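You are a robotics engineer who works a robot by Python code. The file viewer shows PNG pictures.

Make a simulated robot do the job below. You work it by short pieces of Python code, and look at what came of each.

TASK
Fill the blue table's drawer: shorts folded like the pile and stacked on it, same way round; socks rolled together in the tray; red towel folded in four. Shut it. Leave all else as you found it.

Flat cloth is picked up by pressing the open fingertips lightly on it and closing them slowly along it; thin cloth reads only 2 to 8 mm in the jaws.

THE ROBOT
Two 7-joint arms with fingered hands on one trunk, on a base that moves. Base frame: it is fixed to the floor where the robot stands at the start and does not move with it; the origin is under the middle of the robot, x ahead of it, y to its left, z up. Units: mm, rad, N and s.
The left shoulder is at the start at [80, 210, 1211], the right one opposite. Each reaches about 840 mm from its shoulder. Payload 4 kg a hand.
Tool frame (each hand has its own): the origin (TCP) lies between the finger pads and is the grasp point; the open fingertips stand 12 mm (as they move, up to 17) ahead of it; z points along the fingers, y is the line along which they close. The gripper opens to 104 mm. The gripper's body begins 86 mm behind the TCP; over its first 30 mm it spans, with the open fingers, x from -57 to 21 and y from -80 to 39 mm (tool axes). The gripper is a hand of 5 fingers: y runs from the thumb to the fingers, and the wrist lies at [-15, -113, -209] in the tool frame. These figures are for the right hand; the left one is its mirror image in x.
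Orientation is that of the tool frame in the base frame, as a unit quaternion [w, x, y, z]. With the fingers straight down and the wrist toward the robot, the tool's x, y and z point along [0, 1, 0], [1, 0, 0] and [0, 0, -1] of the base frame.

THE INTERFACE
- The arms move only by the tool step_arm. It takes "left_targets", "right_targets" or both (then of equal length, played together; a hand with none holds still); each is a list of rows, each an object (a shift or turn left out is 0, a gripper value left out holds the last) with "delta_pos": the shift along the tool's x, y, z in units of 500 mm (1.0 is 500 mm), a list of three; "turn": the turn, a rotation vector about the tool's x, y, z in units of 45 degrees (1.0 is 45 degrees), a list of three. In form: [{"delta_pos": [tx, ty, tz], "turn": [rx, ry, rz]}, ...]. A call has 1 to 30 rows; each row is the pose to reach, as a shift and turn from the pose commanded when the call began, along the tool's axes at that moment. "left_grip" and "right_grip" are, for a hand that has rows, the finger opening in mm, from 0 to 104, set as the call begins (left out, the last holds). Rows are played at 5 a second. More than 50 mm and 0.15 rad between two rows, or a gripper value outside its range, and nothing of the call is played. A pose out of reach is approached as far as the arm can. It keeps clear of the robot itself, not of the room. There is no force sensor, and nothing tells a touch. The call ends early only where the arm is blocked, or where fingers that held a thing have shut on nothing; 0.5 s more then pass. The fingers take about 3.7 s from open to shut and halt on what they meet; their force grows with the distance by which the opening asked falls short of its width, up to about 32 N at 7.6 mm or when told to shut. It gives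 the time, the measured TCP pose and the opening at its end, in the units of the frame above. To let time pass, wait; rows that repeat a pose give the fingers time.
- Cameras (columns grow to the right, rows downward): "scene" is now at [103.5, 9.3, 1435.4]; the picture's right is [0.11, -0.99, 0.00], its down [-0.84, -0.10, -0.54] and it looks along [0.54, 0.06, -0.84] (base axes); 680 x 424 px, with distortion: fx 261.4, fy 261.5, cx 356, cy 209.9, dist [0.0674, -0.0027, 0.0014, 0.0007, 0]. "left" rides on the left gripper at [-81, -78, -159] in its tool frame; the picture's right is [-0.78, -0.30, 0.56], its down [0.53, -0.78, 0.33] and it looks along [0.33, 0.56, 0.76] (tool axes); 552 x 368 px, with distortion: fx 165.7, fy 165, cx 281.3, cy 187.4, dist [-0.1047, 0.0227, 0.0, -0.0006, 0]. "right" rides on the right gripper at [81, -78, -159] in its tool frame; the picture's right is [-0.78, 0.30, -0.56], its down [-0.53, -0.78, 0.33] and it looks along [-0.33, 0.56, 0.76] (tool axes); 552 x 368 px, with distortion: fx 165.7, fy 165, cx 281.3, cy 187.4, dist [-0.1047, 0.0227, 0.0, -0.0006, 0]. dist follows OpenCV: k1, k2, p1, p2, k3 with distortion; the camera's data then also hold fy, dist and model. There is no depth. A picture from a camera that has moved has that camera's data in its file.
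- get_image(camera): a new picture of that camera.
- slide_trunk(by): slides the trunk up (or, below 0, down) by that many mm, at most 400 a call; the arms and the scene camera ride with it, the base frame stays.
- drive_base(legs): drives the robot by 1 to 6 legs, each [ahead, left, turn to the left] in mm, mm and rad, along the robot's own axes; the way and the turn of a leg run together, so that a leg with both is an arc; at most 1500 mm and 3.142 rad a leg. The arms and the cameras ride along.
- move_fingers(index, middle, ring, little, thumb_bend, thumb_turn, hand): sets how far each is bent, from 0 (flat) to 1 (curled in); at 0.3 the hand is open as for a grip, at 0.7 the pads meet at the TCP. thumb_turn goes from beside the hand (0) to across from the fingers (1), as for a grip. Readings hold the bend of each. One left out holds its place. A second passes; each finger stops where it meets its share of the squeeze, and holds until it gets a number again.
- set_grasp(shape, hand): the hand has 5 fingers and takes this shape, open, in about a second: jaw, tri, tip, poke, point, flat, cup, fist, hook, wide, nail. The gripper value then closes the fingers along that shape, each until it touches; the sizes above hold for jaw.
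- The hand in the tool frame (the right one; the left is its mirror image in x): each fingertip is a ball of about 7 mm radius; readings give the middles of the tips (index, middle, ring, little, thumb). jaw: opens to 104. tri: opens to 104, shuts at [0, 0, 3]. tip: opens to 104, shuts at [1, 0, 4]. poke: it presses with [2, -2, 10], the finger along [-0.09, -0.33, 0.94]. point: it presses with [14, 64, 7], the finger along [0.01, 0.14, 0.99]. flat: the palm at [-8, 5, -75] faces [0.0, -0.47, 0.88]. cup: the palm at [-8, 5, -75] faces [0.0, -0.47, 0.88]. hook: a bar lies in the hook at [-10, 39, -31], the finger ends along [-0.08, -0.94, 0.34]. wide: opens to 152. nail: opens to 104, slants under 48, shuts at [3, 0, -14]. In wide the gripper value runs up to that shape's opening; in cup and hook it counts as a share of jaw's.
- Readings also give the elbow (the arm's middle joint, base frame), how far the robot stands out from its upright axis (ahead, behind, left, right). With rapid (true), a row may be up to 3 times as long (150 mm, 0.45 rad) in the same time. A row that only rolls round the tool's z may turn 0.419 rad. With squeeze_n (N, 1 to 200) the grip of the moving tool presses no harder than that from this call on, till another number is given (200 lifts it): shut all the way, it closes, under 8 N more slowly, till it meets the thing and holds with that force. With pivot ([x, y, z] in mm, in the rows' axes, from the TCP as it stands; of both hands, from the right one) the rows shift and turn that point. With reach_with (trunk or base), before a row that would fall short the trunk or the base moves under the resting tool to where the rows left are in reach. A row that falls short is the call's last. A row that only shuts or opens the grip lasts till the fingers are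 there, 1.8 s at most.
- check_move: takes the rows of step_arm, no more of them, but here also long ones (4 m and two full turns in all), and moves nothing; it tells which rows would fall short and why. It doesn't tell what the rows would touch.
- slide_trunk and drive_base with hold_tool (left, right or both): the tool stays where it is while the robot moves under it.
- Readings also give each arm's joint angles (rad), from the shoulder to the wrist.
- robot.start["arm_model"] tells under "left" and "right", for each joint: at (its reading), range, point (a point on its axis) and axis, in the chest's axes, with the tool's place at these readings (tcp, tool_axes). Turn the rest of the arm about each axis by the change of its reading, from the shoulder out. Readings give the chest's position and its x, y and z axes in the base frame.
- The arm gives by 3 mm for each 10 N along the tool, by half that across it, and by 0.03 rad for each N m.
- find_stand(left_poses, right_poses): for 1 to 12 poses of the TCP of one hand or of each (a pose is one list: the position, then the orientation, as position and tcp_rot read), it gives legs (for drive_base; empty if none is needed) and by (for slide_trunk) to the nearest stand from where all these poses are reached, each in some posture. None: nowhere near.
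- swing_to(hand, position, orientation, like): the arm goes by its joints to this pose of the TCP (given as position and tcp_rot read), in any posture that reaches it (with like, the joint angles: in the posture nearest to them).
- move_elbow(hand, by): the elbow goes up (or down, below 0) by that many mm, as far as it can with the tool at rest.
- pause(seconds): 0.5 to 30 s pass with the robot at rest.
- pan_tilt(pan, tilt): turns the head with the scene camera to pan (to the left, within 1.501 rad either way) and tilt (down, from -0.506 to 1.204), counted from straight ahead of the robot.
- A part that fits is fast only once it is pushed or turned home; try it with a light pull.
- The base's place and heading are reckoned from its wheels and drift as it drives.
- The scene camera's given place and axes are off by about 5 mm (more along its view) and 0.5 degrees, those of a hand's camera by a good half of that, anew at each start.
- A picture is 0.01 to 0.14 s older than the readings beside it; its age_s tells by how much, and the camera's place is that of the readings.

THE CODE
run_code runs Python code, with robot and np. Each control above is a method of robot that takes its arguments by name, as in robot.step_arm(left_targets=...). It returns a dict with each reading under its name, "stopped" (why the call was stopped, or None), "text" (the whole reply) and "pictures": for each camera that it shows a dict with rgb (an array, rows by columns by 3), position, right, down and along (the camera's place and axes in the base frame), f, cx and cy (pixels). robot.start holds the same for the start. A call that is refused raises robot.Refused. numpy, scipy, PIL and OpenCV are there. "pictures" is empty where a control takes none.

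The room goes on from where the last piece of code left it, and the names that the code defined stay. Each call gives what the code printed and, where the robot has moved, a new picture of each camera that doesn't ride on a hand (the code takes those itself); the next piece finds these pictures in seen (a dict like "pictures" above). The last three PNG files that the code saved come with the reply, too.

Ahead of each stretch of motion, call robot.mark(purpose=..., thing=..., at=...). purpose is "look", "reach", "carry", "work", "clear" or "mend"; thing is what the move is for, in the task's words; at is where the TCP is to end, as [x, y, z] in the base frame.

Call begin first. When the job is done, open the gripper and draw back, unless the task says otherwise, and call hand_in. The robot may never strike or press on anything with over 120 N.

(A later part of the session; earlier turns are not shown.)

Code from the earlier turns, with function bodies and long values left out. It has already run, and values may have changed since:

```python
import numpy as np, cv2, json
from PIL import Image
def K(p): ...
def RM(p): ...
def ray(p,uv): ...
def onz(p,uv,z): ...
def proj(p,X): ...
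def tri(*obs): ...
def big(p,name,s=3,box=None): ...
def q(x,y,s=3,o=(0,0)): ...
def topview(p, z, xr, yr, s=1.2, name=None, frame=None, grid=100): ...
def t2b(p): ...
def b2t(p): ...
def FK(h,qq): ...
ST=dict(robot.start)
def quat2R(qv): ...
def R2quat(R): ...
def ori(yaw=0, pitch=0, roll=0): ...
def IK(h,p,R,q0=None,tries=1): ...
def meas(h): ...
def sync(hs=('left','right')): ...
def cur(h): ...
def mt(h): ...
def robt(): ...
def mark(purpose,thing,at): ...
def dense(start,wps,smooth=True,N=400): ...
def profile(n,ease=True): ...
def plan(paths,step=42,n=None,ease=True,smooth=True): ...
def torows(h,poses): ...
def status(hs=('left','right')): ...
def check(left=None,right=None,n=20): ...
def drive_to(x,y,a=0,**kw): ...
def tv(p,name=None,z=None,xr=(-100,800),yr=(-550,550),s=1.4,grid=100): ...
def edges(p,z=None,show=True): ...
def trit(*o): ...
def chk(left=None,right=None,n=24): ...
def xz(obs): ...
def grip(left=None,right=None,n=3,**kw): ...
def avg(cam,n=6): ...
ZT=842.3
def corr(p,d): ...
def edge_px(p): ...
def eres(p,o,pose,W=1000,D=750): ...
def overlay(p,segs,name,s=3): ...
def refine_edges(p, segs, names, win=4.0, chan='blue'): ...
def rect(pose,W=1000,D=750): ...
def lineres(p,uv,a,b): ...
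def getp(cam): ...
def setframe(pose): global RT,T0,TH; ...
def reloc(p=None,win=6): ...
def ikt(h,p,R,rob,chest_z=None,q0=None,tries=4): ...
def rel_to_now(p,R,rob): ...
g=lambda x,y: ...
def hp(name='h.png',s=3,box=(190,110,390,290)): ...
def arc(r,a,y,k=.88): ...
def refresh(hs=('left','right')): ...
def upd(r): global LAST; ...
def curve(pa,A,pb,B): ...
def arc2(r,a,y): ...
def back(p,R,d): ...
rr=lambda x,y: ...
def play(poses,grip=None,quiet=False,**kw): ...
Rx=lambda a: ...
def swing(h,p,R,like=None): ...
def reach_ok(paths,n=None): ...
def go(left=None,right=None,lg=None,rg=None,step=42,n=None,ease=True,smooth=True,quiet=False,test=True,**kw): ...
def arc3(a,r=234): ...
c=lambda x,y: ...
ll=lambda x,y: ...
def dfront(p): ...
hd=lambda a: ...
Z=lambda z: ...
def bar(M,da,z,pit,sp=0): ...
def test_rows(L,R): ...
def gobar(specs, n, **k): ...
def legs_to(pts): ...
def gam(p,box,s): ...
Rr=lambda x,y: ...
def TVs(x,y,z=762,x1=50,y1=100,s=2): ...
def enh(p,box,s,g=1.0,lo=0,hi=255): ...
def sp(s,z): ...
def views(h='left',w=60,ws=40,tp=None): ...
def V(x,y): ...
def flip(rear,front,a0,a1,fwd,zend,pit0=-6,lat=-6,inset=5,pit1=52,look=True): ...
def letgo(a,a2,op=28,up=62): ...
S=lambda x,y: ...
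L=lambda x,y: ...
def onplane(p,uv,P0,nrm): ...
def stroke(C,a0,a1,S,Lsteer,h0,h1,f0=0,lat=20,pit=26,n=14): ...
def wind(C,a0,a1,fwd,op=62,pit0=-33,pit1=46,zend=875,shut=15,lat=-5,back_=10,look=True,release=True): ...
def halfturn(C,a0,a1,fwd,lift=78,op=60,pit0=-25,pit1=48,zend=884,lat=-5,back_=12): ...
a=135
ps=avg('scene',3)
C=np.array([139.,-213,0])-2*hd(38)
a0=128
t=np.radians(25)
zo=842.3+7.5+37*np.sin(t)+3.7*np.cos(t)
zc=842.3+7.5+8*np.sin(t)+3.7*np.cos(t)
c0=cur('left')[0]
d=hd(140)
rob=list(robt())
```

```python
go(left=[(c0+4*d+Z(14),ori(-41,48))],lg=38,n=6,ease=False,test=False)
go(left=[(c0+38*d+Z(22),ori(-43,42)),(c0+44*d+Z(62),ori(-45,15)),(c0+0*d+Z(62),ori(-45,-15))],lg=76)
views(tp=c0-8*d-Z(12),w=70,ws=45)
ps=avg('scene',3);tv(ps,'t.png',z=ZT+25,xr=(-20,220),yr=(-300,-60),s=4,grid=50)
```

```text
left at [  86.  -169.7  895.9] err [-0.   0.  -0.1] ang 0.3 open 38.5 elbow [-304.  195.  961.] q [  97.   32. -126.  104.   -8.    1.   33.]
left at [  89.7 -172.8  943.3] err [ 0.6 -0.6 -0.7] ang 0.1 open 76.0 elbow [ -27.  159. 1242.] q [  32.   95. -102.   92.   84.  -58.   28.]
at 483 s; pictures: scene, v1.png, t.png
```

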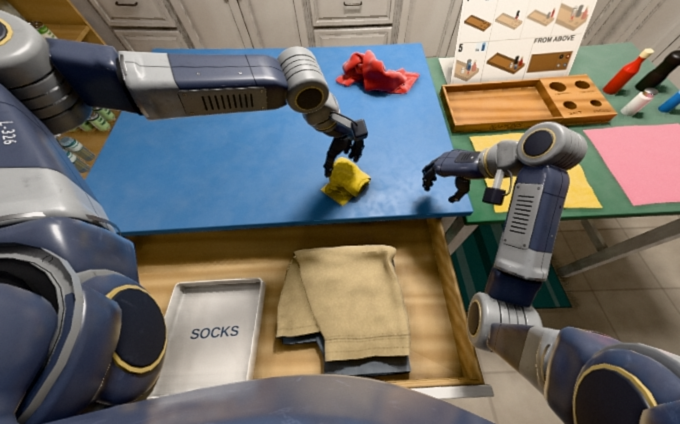

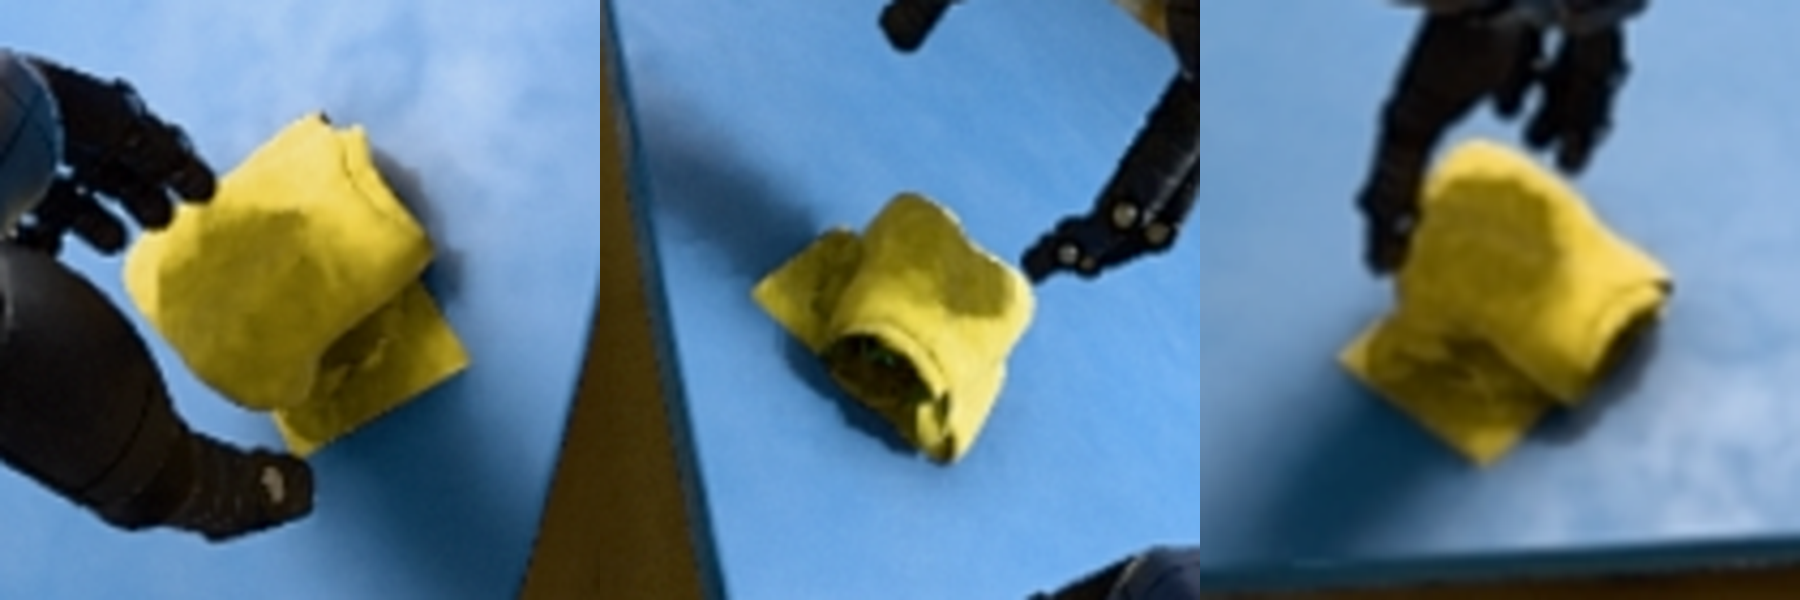

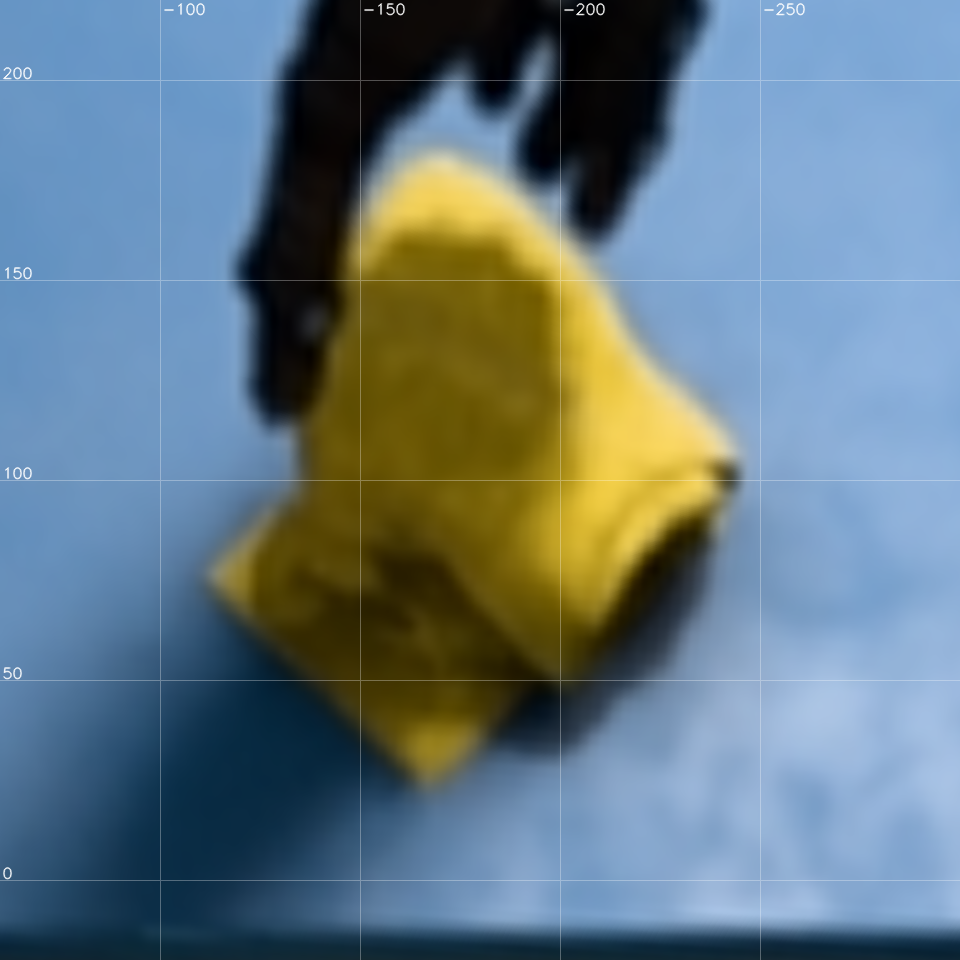

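```python
print('near end',trit(V(885,372),V(1625,335)))
C=np.array([103.,-187,0])-5*hd(44);d=hd(134)
mark('reach','socks',C+Z(856))
go(left=[(C-2*d+Z(900),ori(-46,-8)),(C-2*d+Z(860.5),ori(-46,-8))],lg=86,step=30)
go(left=[(C+Z(856),None)],lg=18,n=13,ease=False,test=False)
views(w=70,ws=45)
mark('carry','socks',(-205,160,742))
go(left=[(C+Z(900),None),(C+Z(965)+[-5,10,0],ori(-42,-8))],step=30)
views(w=70,ws=45);print(ST['left_fingertips'])
```

```text
near end (array([  71.6, -223.3,  874.5]), [2.0, 2.0])
left at [ 101.5 -192.5  860.4] err [ 0.7 -0.6 -0.1] ang 0.2 open 85.8 elbow [ -23.  150. 1188.] q [  31.   84. -111.   89.   66.  -44.   35.]
left at [  99.9 -191.1  856.6] err [ 0.5 -0.6  0.6] ang 0.2 open 13.8 elbow [ -23.  151. 1186.] q [  31.   84. -111.   89.   66.  -44.   35.]
left at [  94.7 -180.4  964.4] err [ 0.3  0.1 -0.6] ang 0.2 open 13.5 elbow [ -35.  172. 1250.] q [  35.   97. -101.   98.   78.  -54.   37.]
[[-6.9, 13.5, 4.2], [11.6, 13.2, 3.4], [27.8, 8.2, 1.2], [43.8, 10.0, -11.8], [-1.2, -18.5, 2.7]]
at 491 s; pictures: scene, v2.png, v0.png
```

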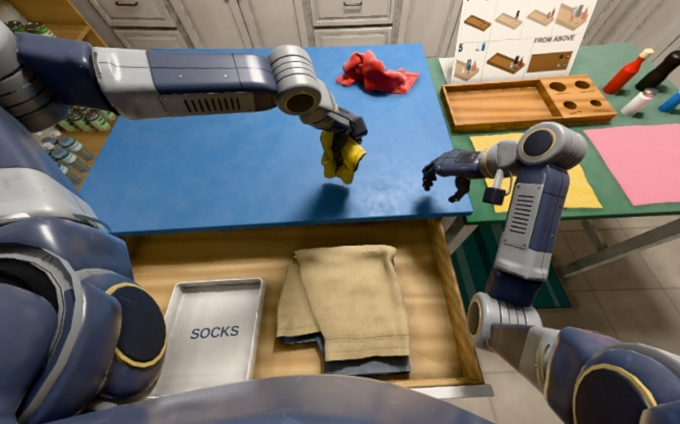

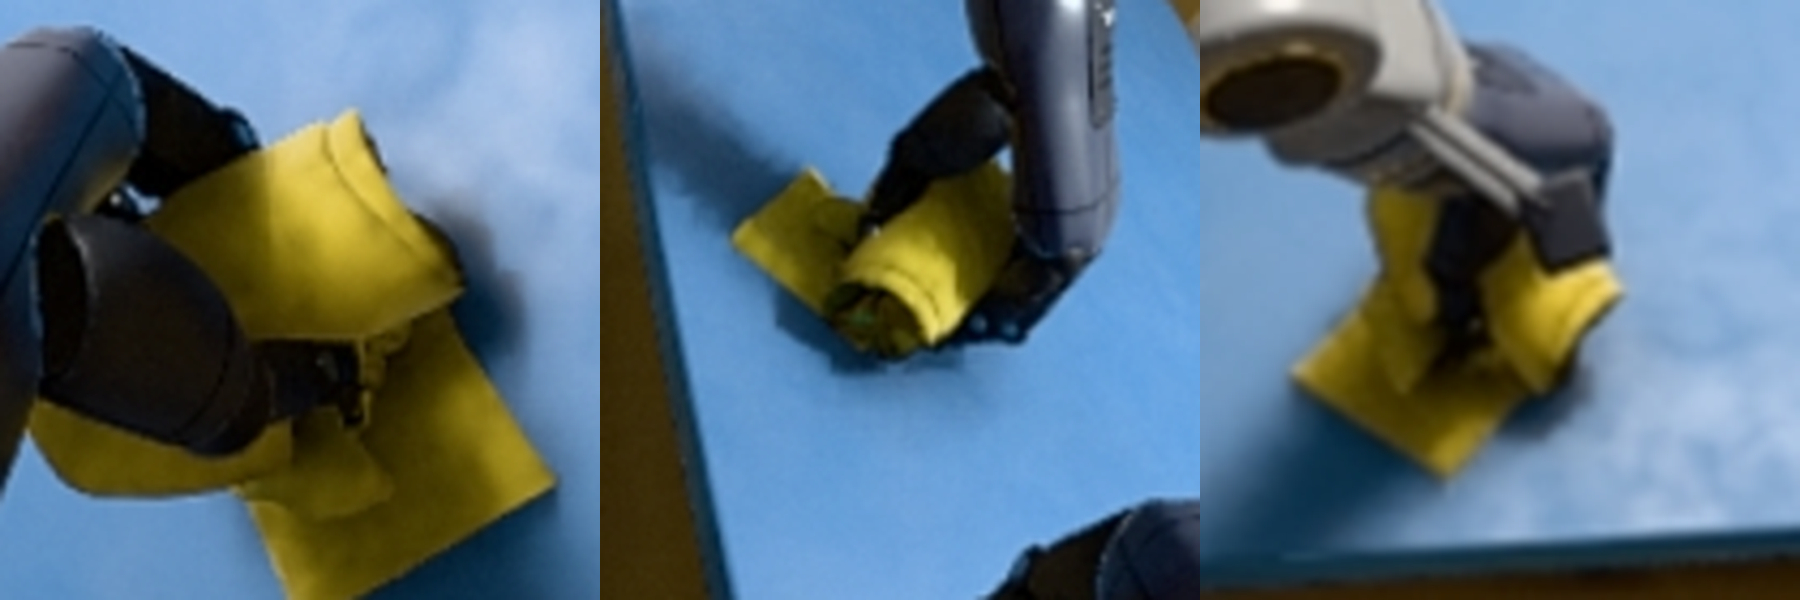

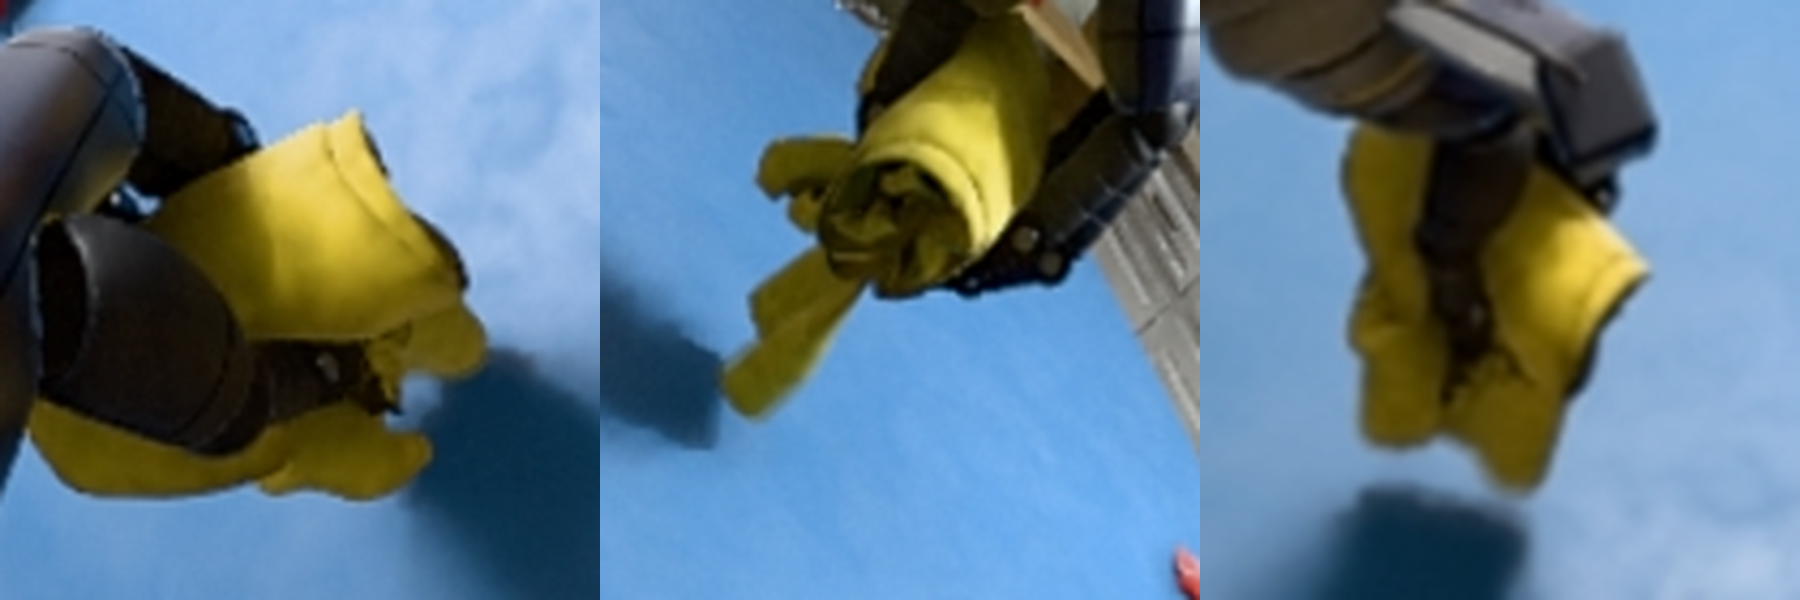

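```python
drive_to(-625,45,0)
r=upd(robot.pan_tilt(pan=0.05,tilt=1.05))
p=reloc(win=10);sync();status()
ps=avg('scene',3);big(ps,'s.png',2);tv(ps,'t.png',z=753,xr=(-400,100),yr=(-100,480),s=2,grid=50)
pl=avg('left',3);pr=avg('right',3)
Image.fromarray(np.hstack([gam(pl,(100,0,552,368),2),gam(pr,(10,0,462,368),2)])).save('h.png')
```

```text
stopped None robot [-635.174, 48.087, -0.004]
reloc [-3.8079, 6.117, 0.0077] {'front': 37, 'right': 58, 'back': 67, 'left': 42} res 0.12
robot [-630.658, 46.57, -0.012]
left at [-125.8  111.2  963.8] err [0. 0. 0.] ang 0.0 open 13.5 elbow [-310.  437. 1250.] q [  35.   97. -101.   98.   78.  -54.   37.]
right at [-158.8 -118.8  899.7] err [0. 0. 0.] ang 0.0 open 45.0 elbow [-446. -196.  930.] q [  14.   25.   -6.   98.   38. -103.  -52.]
at 505 s; pictures: scene, s.png, t.png, h.png
```

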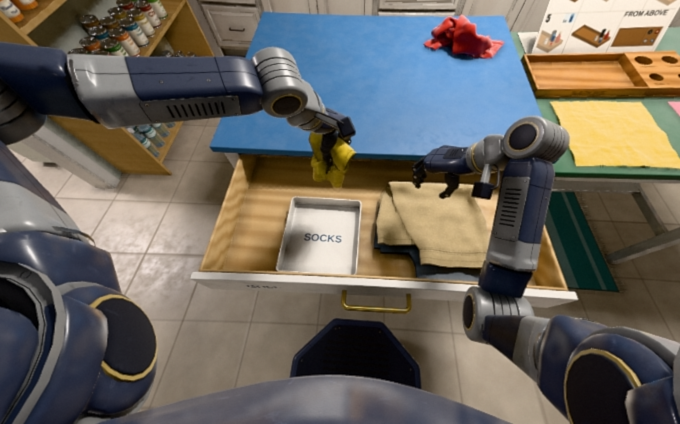

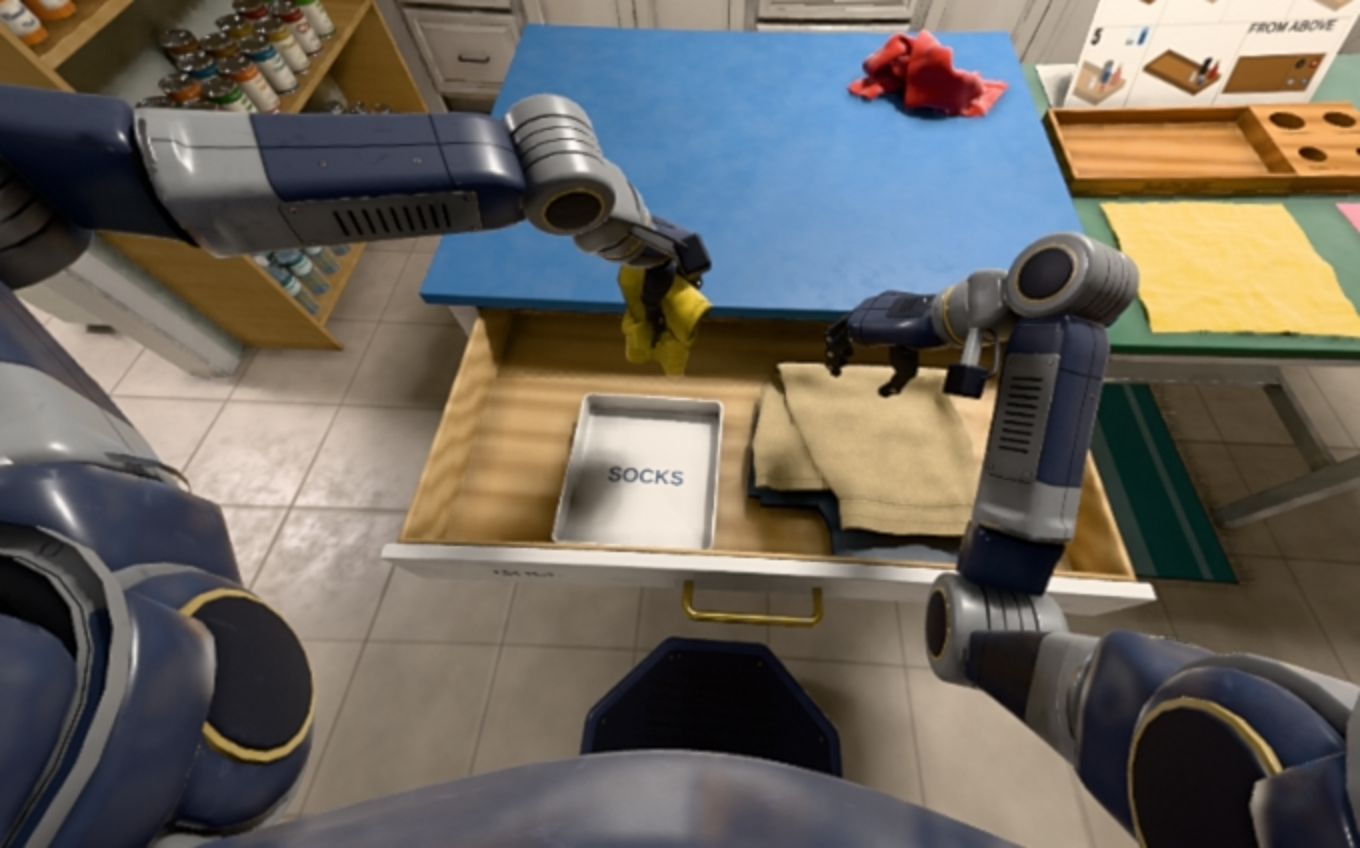

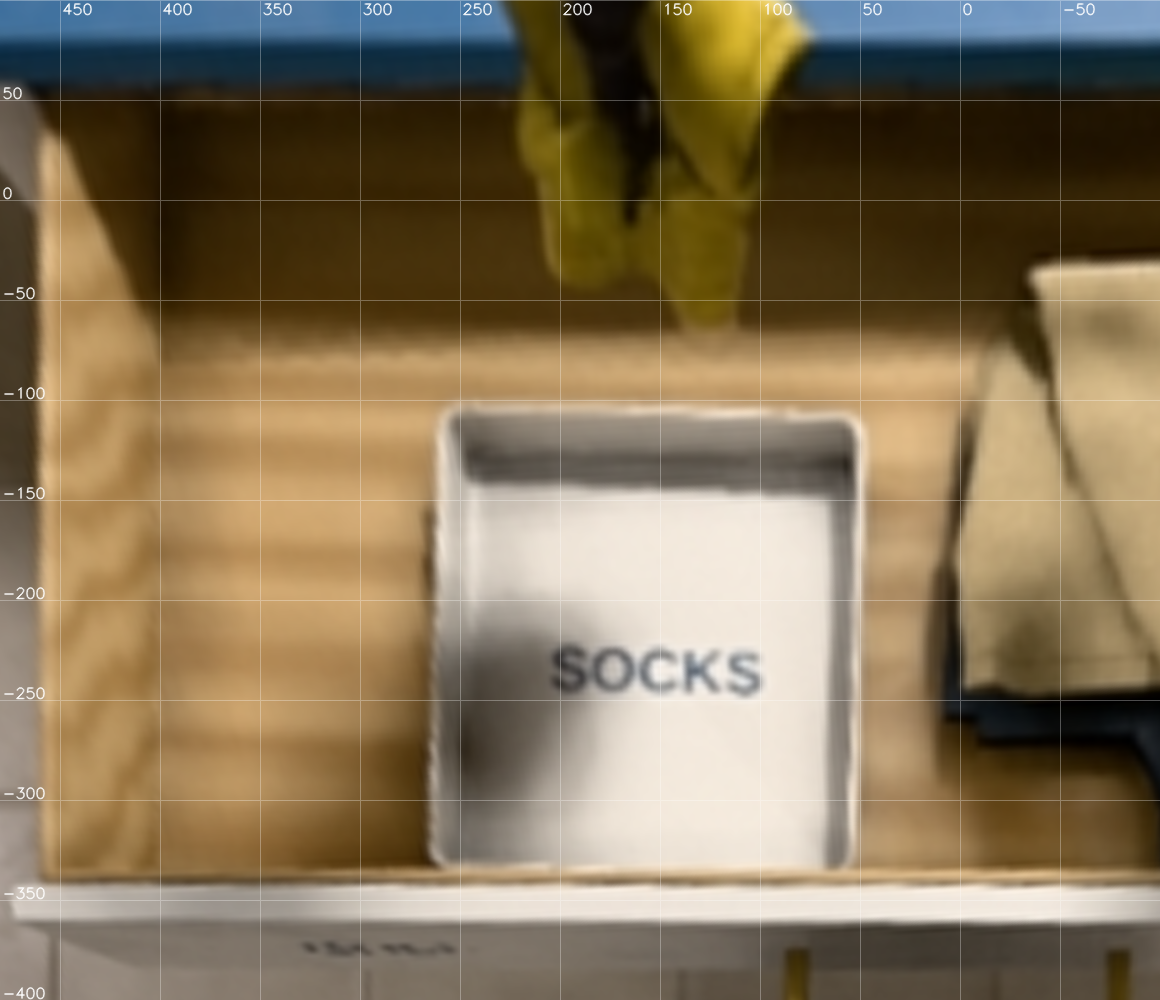

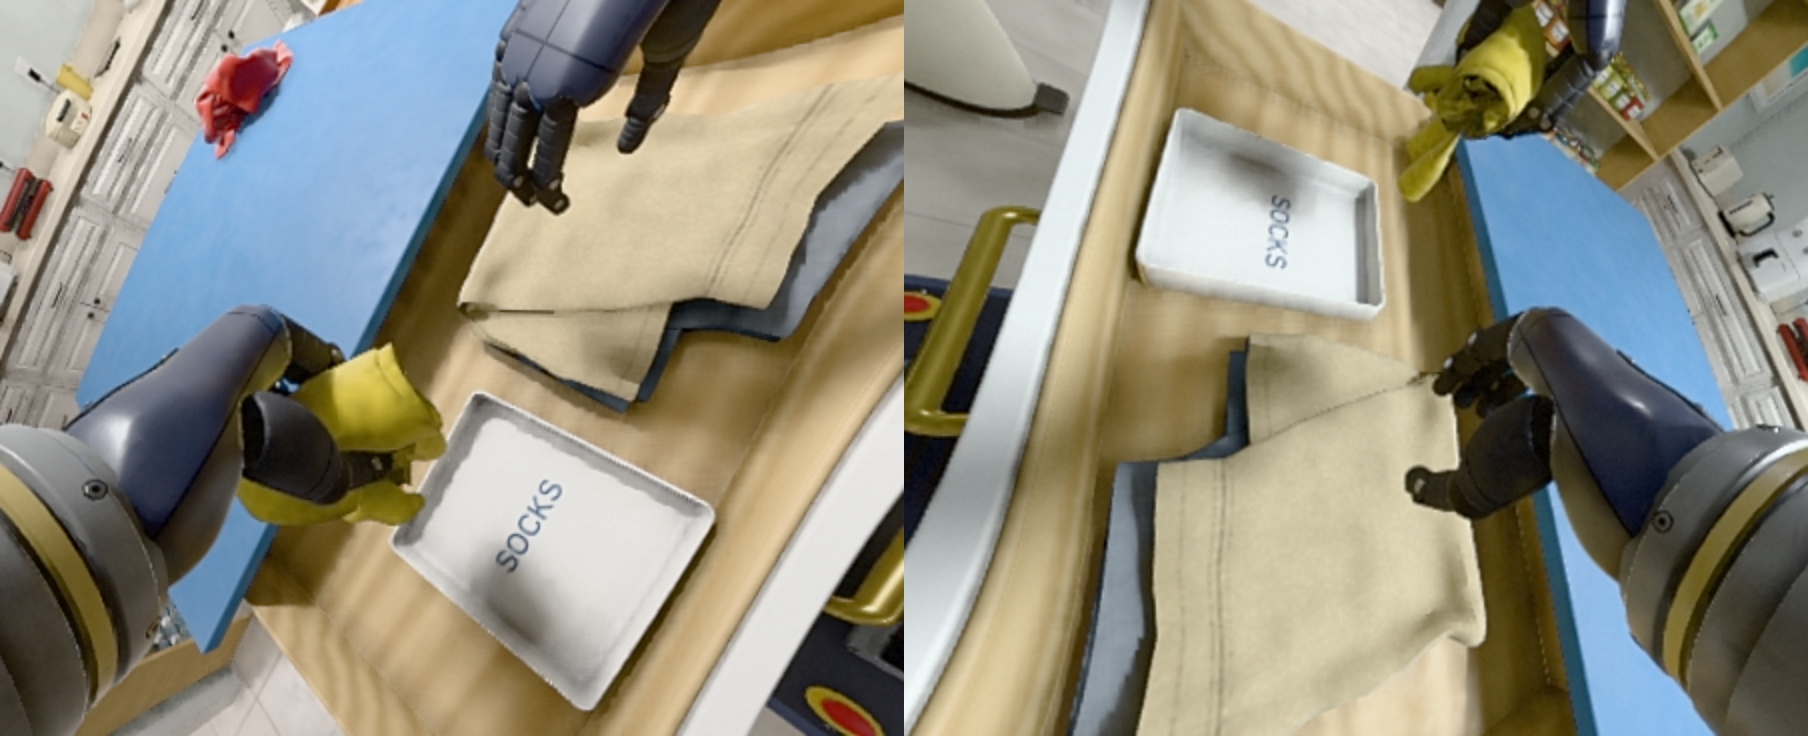

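```python
L=lambda x,y:(pl,q(x,y,2,(100,0))); Rr=lambda x,y:(pr,q(x-904,y,2,(10,0))); S=lambda x,y:(ps,q(x,y,2))
print('rim BR',trit(L(477,392),Rr(1384,303),S(721,402)),'FR',trit(L(712,505),Rr(1137,256)),'FL',trit(L(587,708),Rr(1180,108),S(554,540)),'BL',trit(L(392,543),Rr(1375,180),S(586,395)))
print('text',trit(L(508,562),Rr(1280,203),S(615,475)),trit(L(550,489),Rr(1275,263),S(677,478)))
print('floor corner front-left',b2t(onz(*Rr(1183,52),722)),'left wall base',b2t(onz(*S(497,380),722)),b2t(onz(*S(440,530),722)))
Image.fromarray(enh(ps,(225,145,400,215),7,.55,0,200)).save('s.png')
Image.fromarray(enh(pr,(240,20,400,368),3,.55,0,200)).save('h.png')
```

```text
rim BR (array([-119.3,   50.3,  770.7]), [1.5, 0.6, 1.4]) FR (array([-333.8,   51.8,  773.7]), [3.9, 3.9]) FL (array([-333.2,  256.4,  761. ]), [3.0, 1.7, 1.5]) BL (array([-113.2,  250.4,  765.2]), [3.8, 1.7, 2.9])
text (array([-224.4,  199.7,  725.4]), [2.1, 1.3, 1.0]) (array([-225.4,  108.6,  725.3]), [2.8, 2.0, 1.3])
floor corner front-left [-351.8  418.   722. ] left wall base [-67.  412.7 722. ] [-314.2  427.1  722. ]
at 505 s; pictures: s.png, h.png
```

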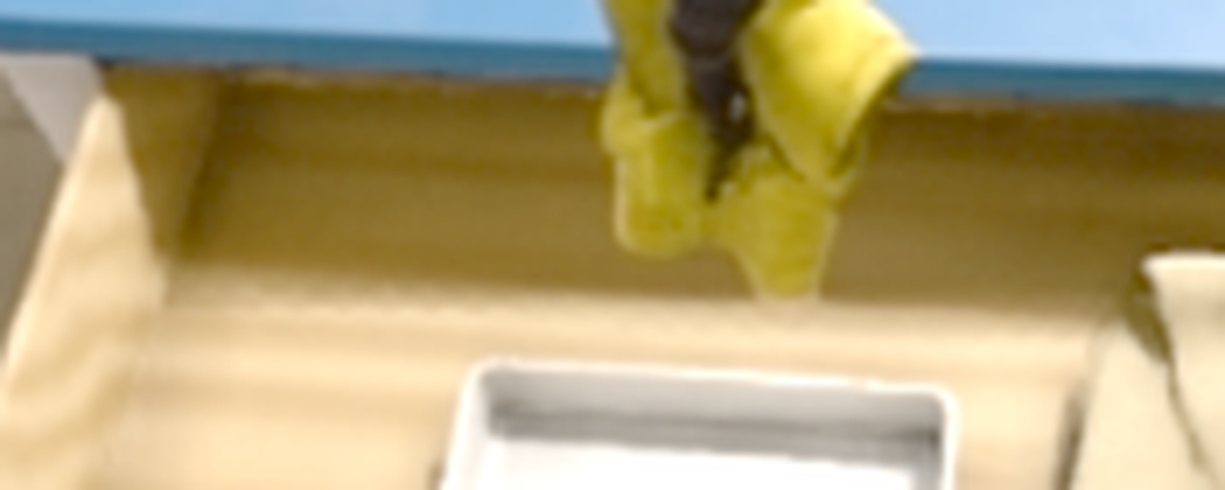

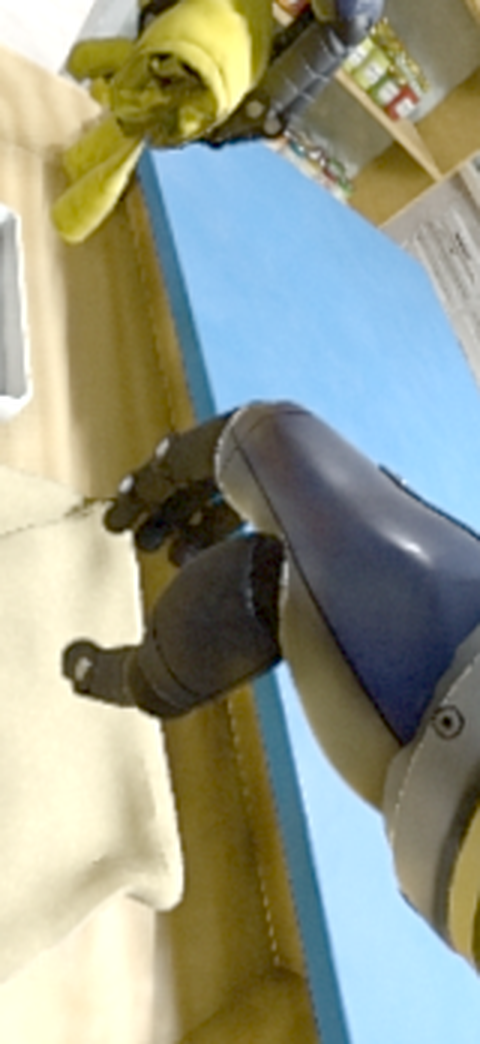

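```python
Tc=np.array([-222.,150,0]);d=hd(152)
go(left=[(Tc+28*d+Z(880),ori(-30,-10)),(Tc+32*d+Z(803),ori(-28,-12))])
views(w=80,ws=50)
go(left=[(Tc+8*d+Z(775),ori(-28,-10)),(Tc-16*d+Z(748),ori(-28,0))],n=6)
views(w=80,ws=50)
```

```text
left at [-250.7  164.8  802.4] err [-0.4 -0.2 -0.6] ang 0.1 open 13.5 elbow [-356.  481. 1150.] q [  48.   76. -125.  112.   38.  -50.   61.]
left at [-207.9  142.1  748.4] err [-0.  -0.4  0.4] ang 0.2 open 13.5 elbow [-385.  472. 1079.] q [  51.   62. -127.  101.   14.  -41.   65.]
at 509 s; pictures: scene, v1.png, v2.png
```

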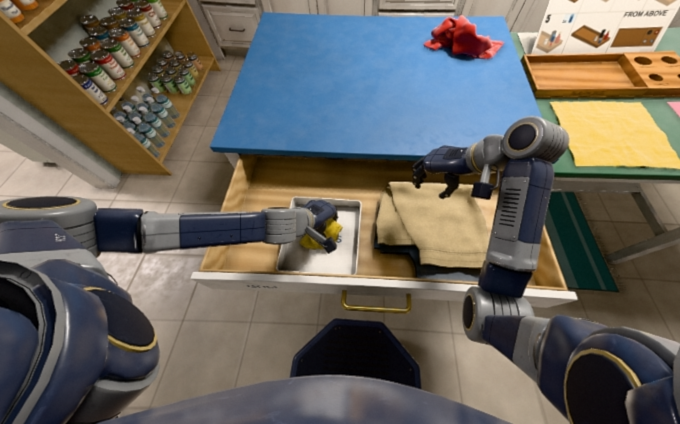

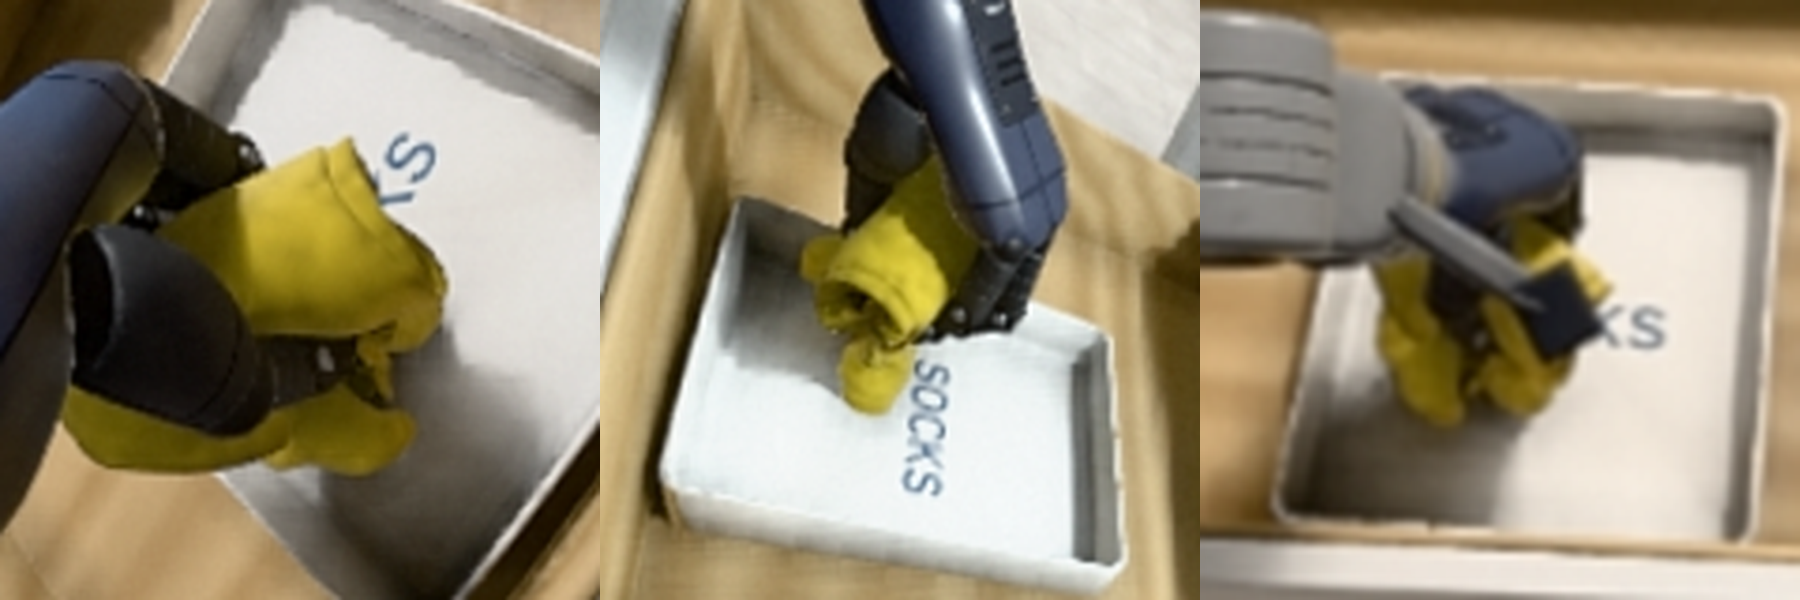

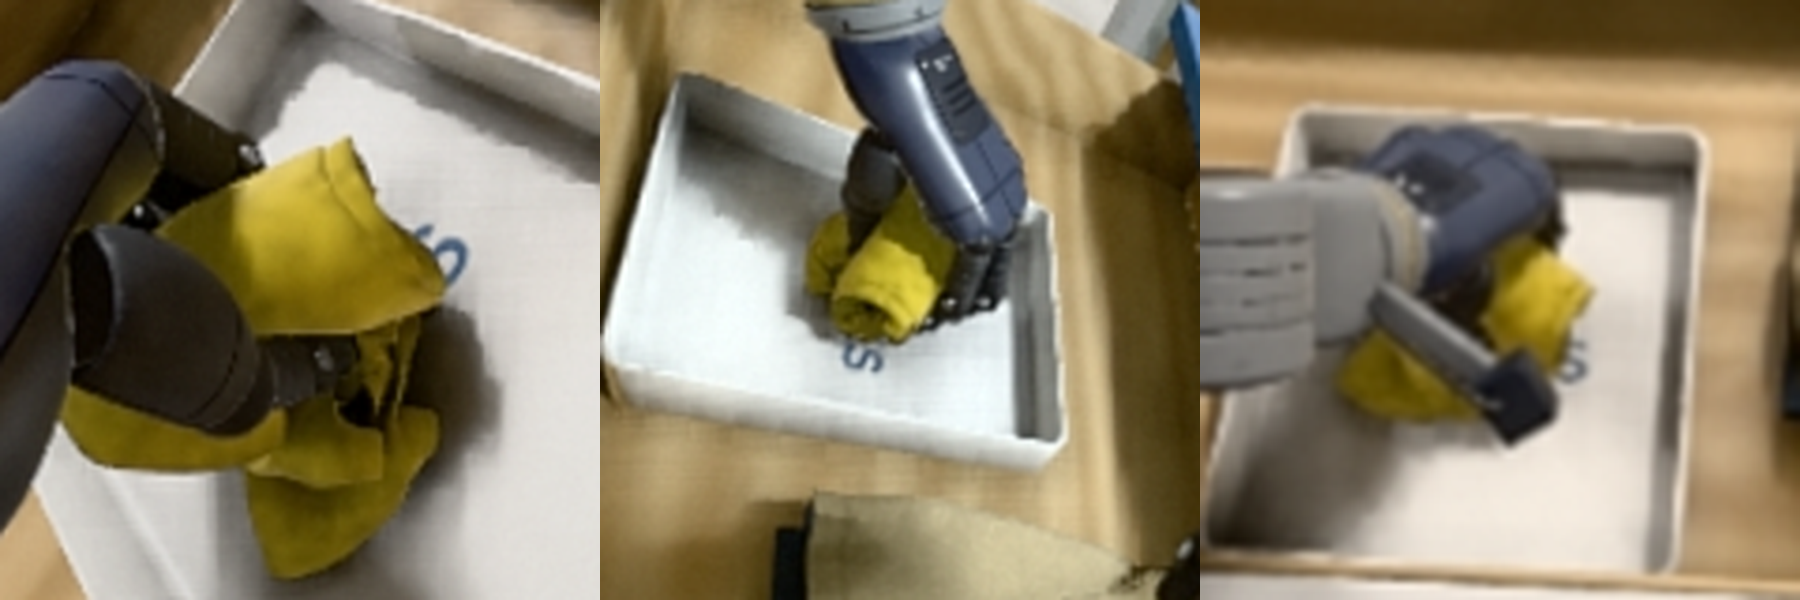

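```python
go(left=[(Tc+2*d+Z(748),ori(-28,20))])
mark('clear','socks',Tc+Z(900))
go(left=[(Tc+0*d+Z(762),None)],lg=84,n=12,ease=False,test=False)
go(left=[(Tc+12*d+Z(820),ori(-28,18)),(Tc+12*d+Z(900),ori(-25,10))])
views(tp=Tc+Z(750),w=70,ws=50)
ps=avg('scene',3);tv(ps,'t.png',z=755,xr=(-360,-80),yr=(20,300),s=3.5,grid=50)
```

```text
left at [-223.4  150.9  747.8] err [ 0.4 -0.  -0.2] ang 0.2 open 13.2 elbow [-537.  478. 1011.] q [  86.   45. -141.  102.  -32.  -24.   73.]
left at [-222.4  150.   761.7] err [-0.4 -0.  -0.3] ang 0.2 open 82.8 elbow [-530.  484. 1018.] q [  84.   47. -140.  104.  -29.  -26.   72.]
left at [-233.   155.7  900.3] err [-0.4  0.   0.3] ang 0.3 open 82.8 elbow [-430.  522. 1134.] q [  64.   73. -120.  129.   14.  -53.   68.]
at 515 s; pictures: scene, v0.png, t.png
```

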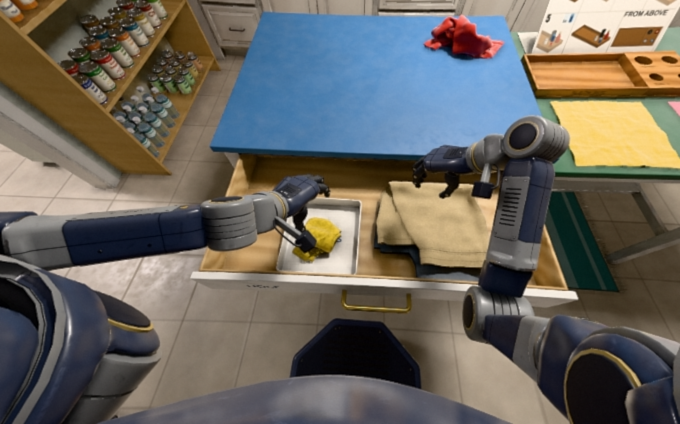

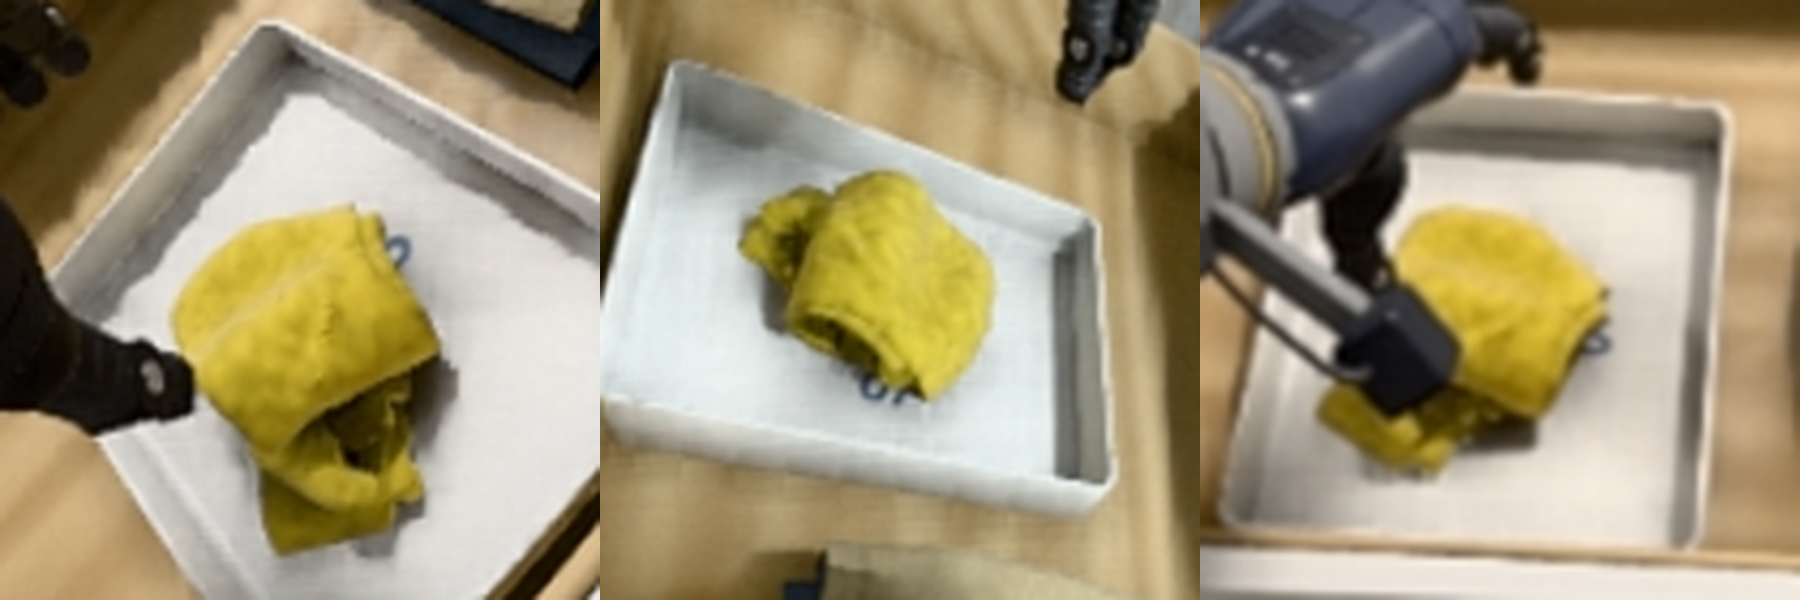

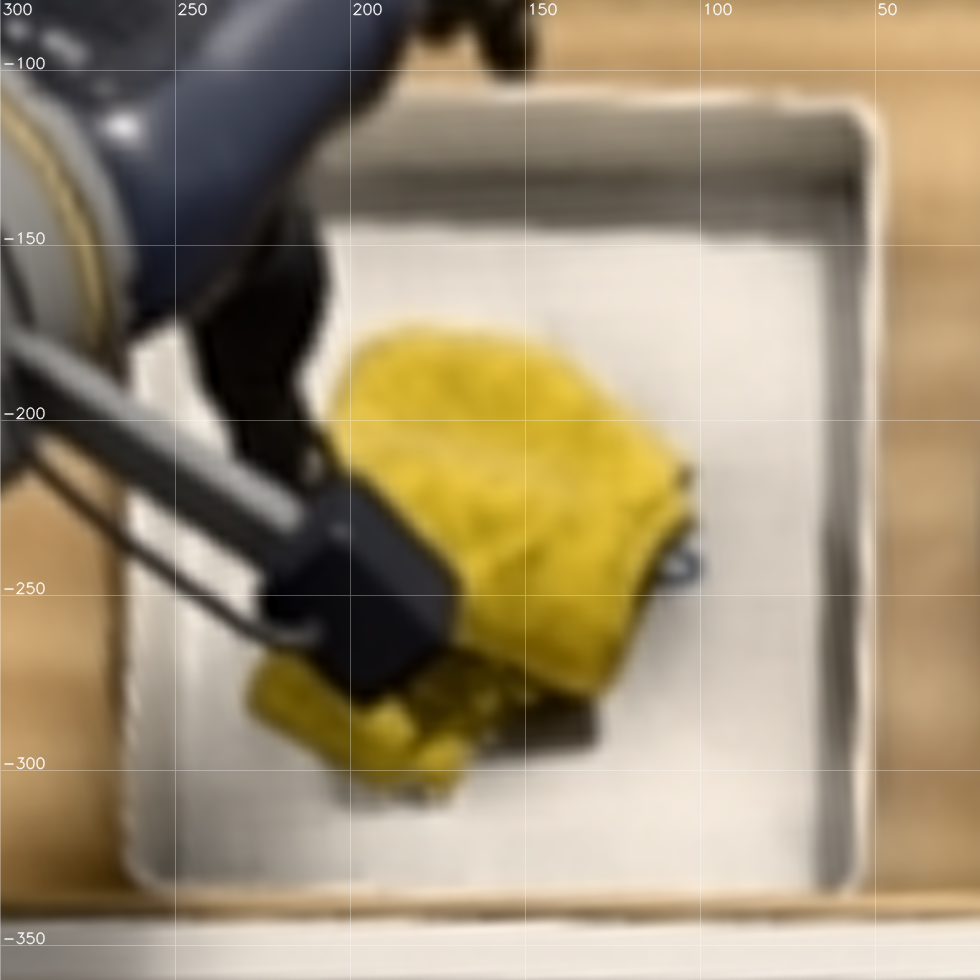

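```python
status()
p=avg('scene',3)
big(p,'a.png',2)
views()
```

```text
left at [-233.   155.7  900.3] err [-0.4  0.   0.3] ang 0.3 open 82.8 elbow [-430.  522. 1134.] q [  64.   73. -120.  129.   14.  -53.   68.]
right at [-159.  -118.6  900. ] err [-0.2  0.2  0.3] ang 0.0 open 45.0 elbow [-446. -196.  929.] q [  14.   25.   -6.   98.   38. -103.  -52.]
at 515 s; pictures: a.png, v1.png
```

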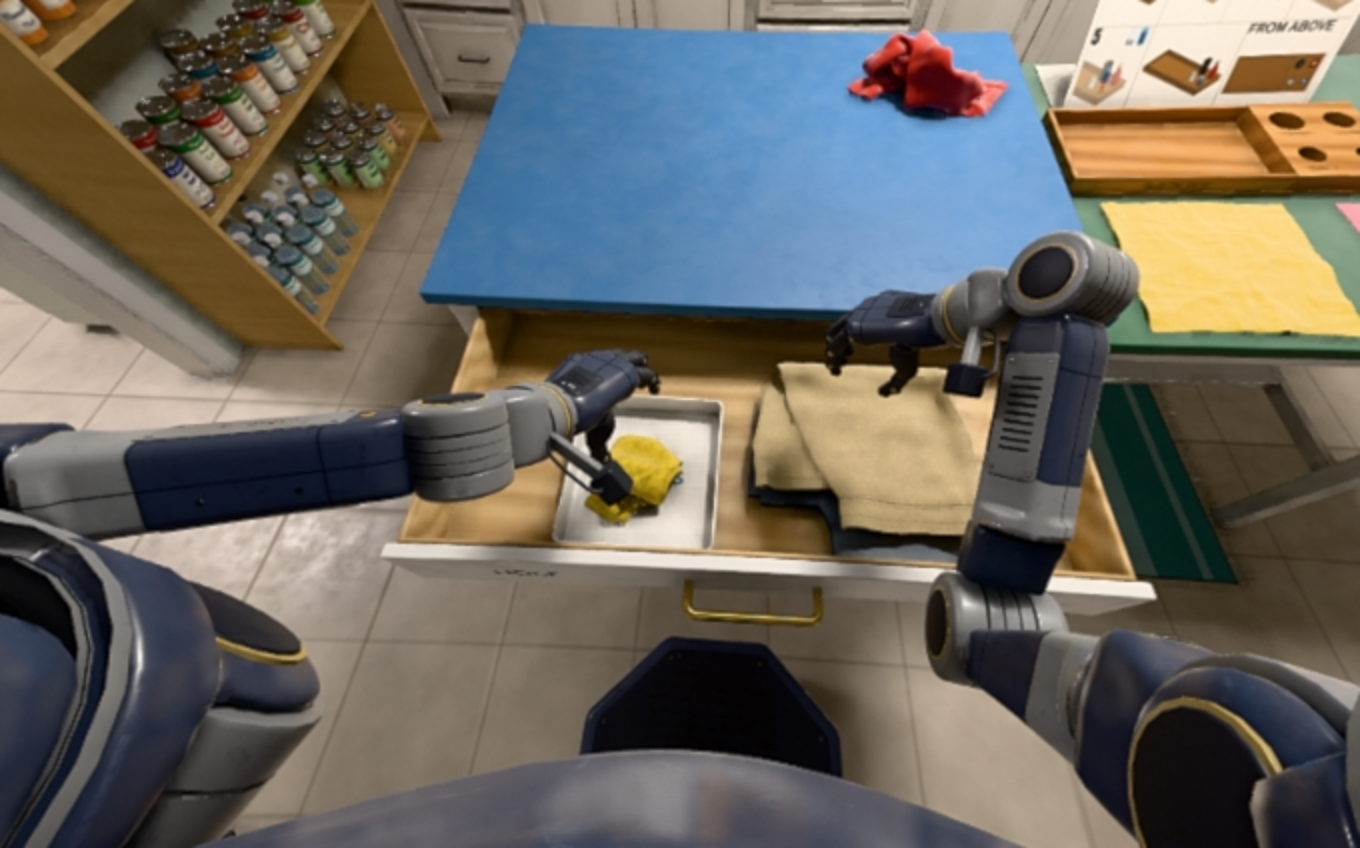

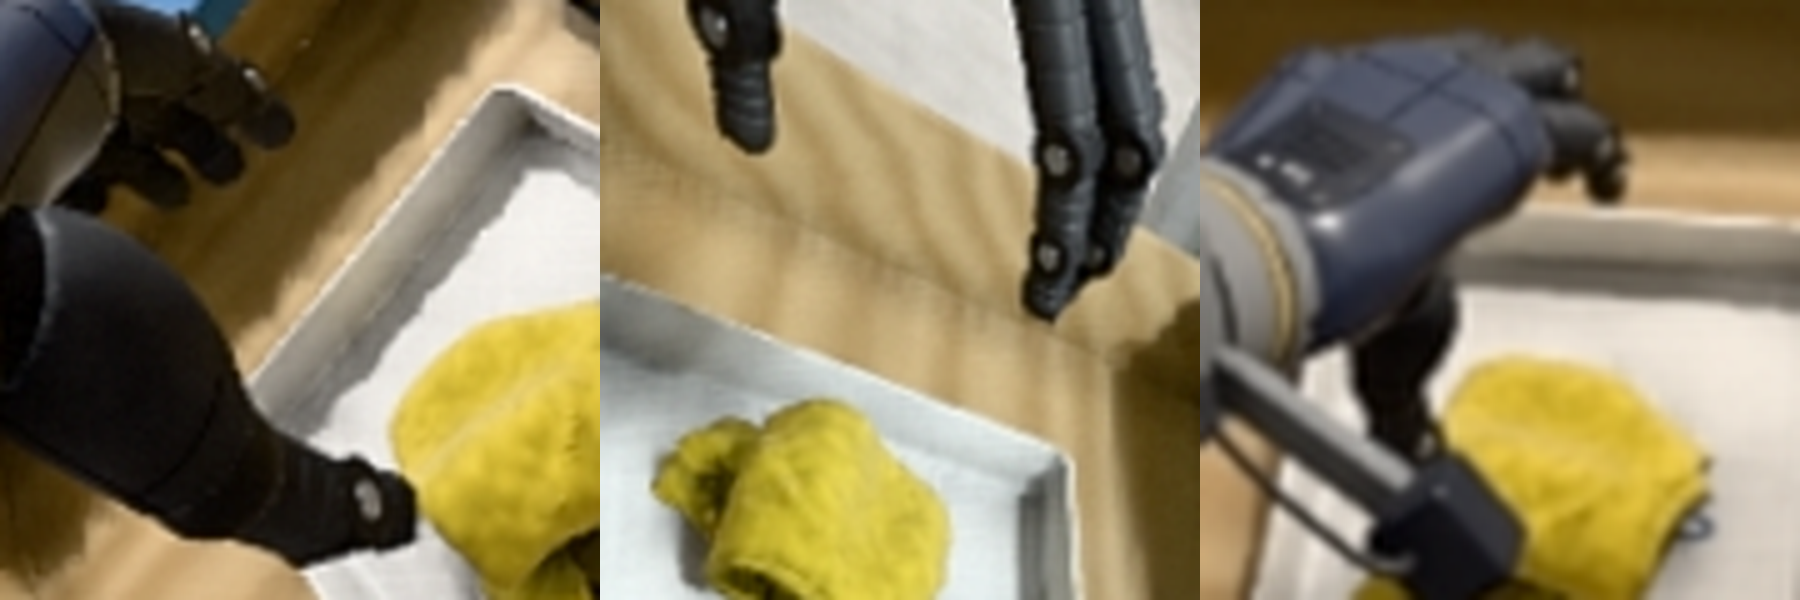

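```python
import inspect
pl=avg('left',4); pr=avg('right',4)
big(pl,'l.png',2); big(pr,'r.png',2)
```

```text
at 515 s; pictures: l.png, r.png
```

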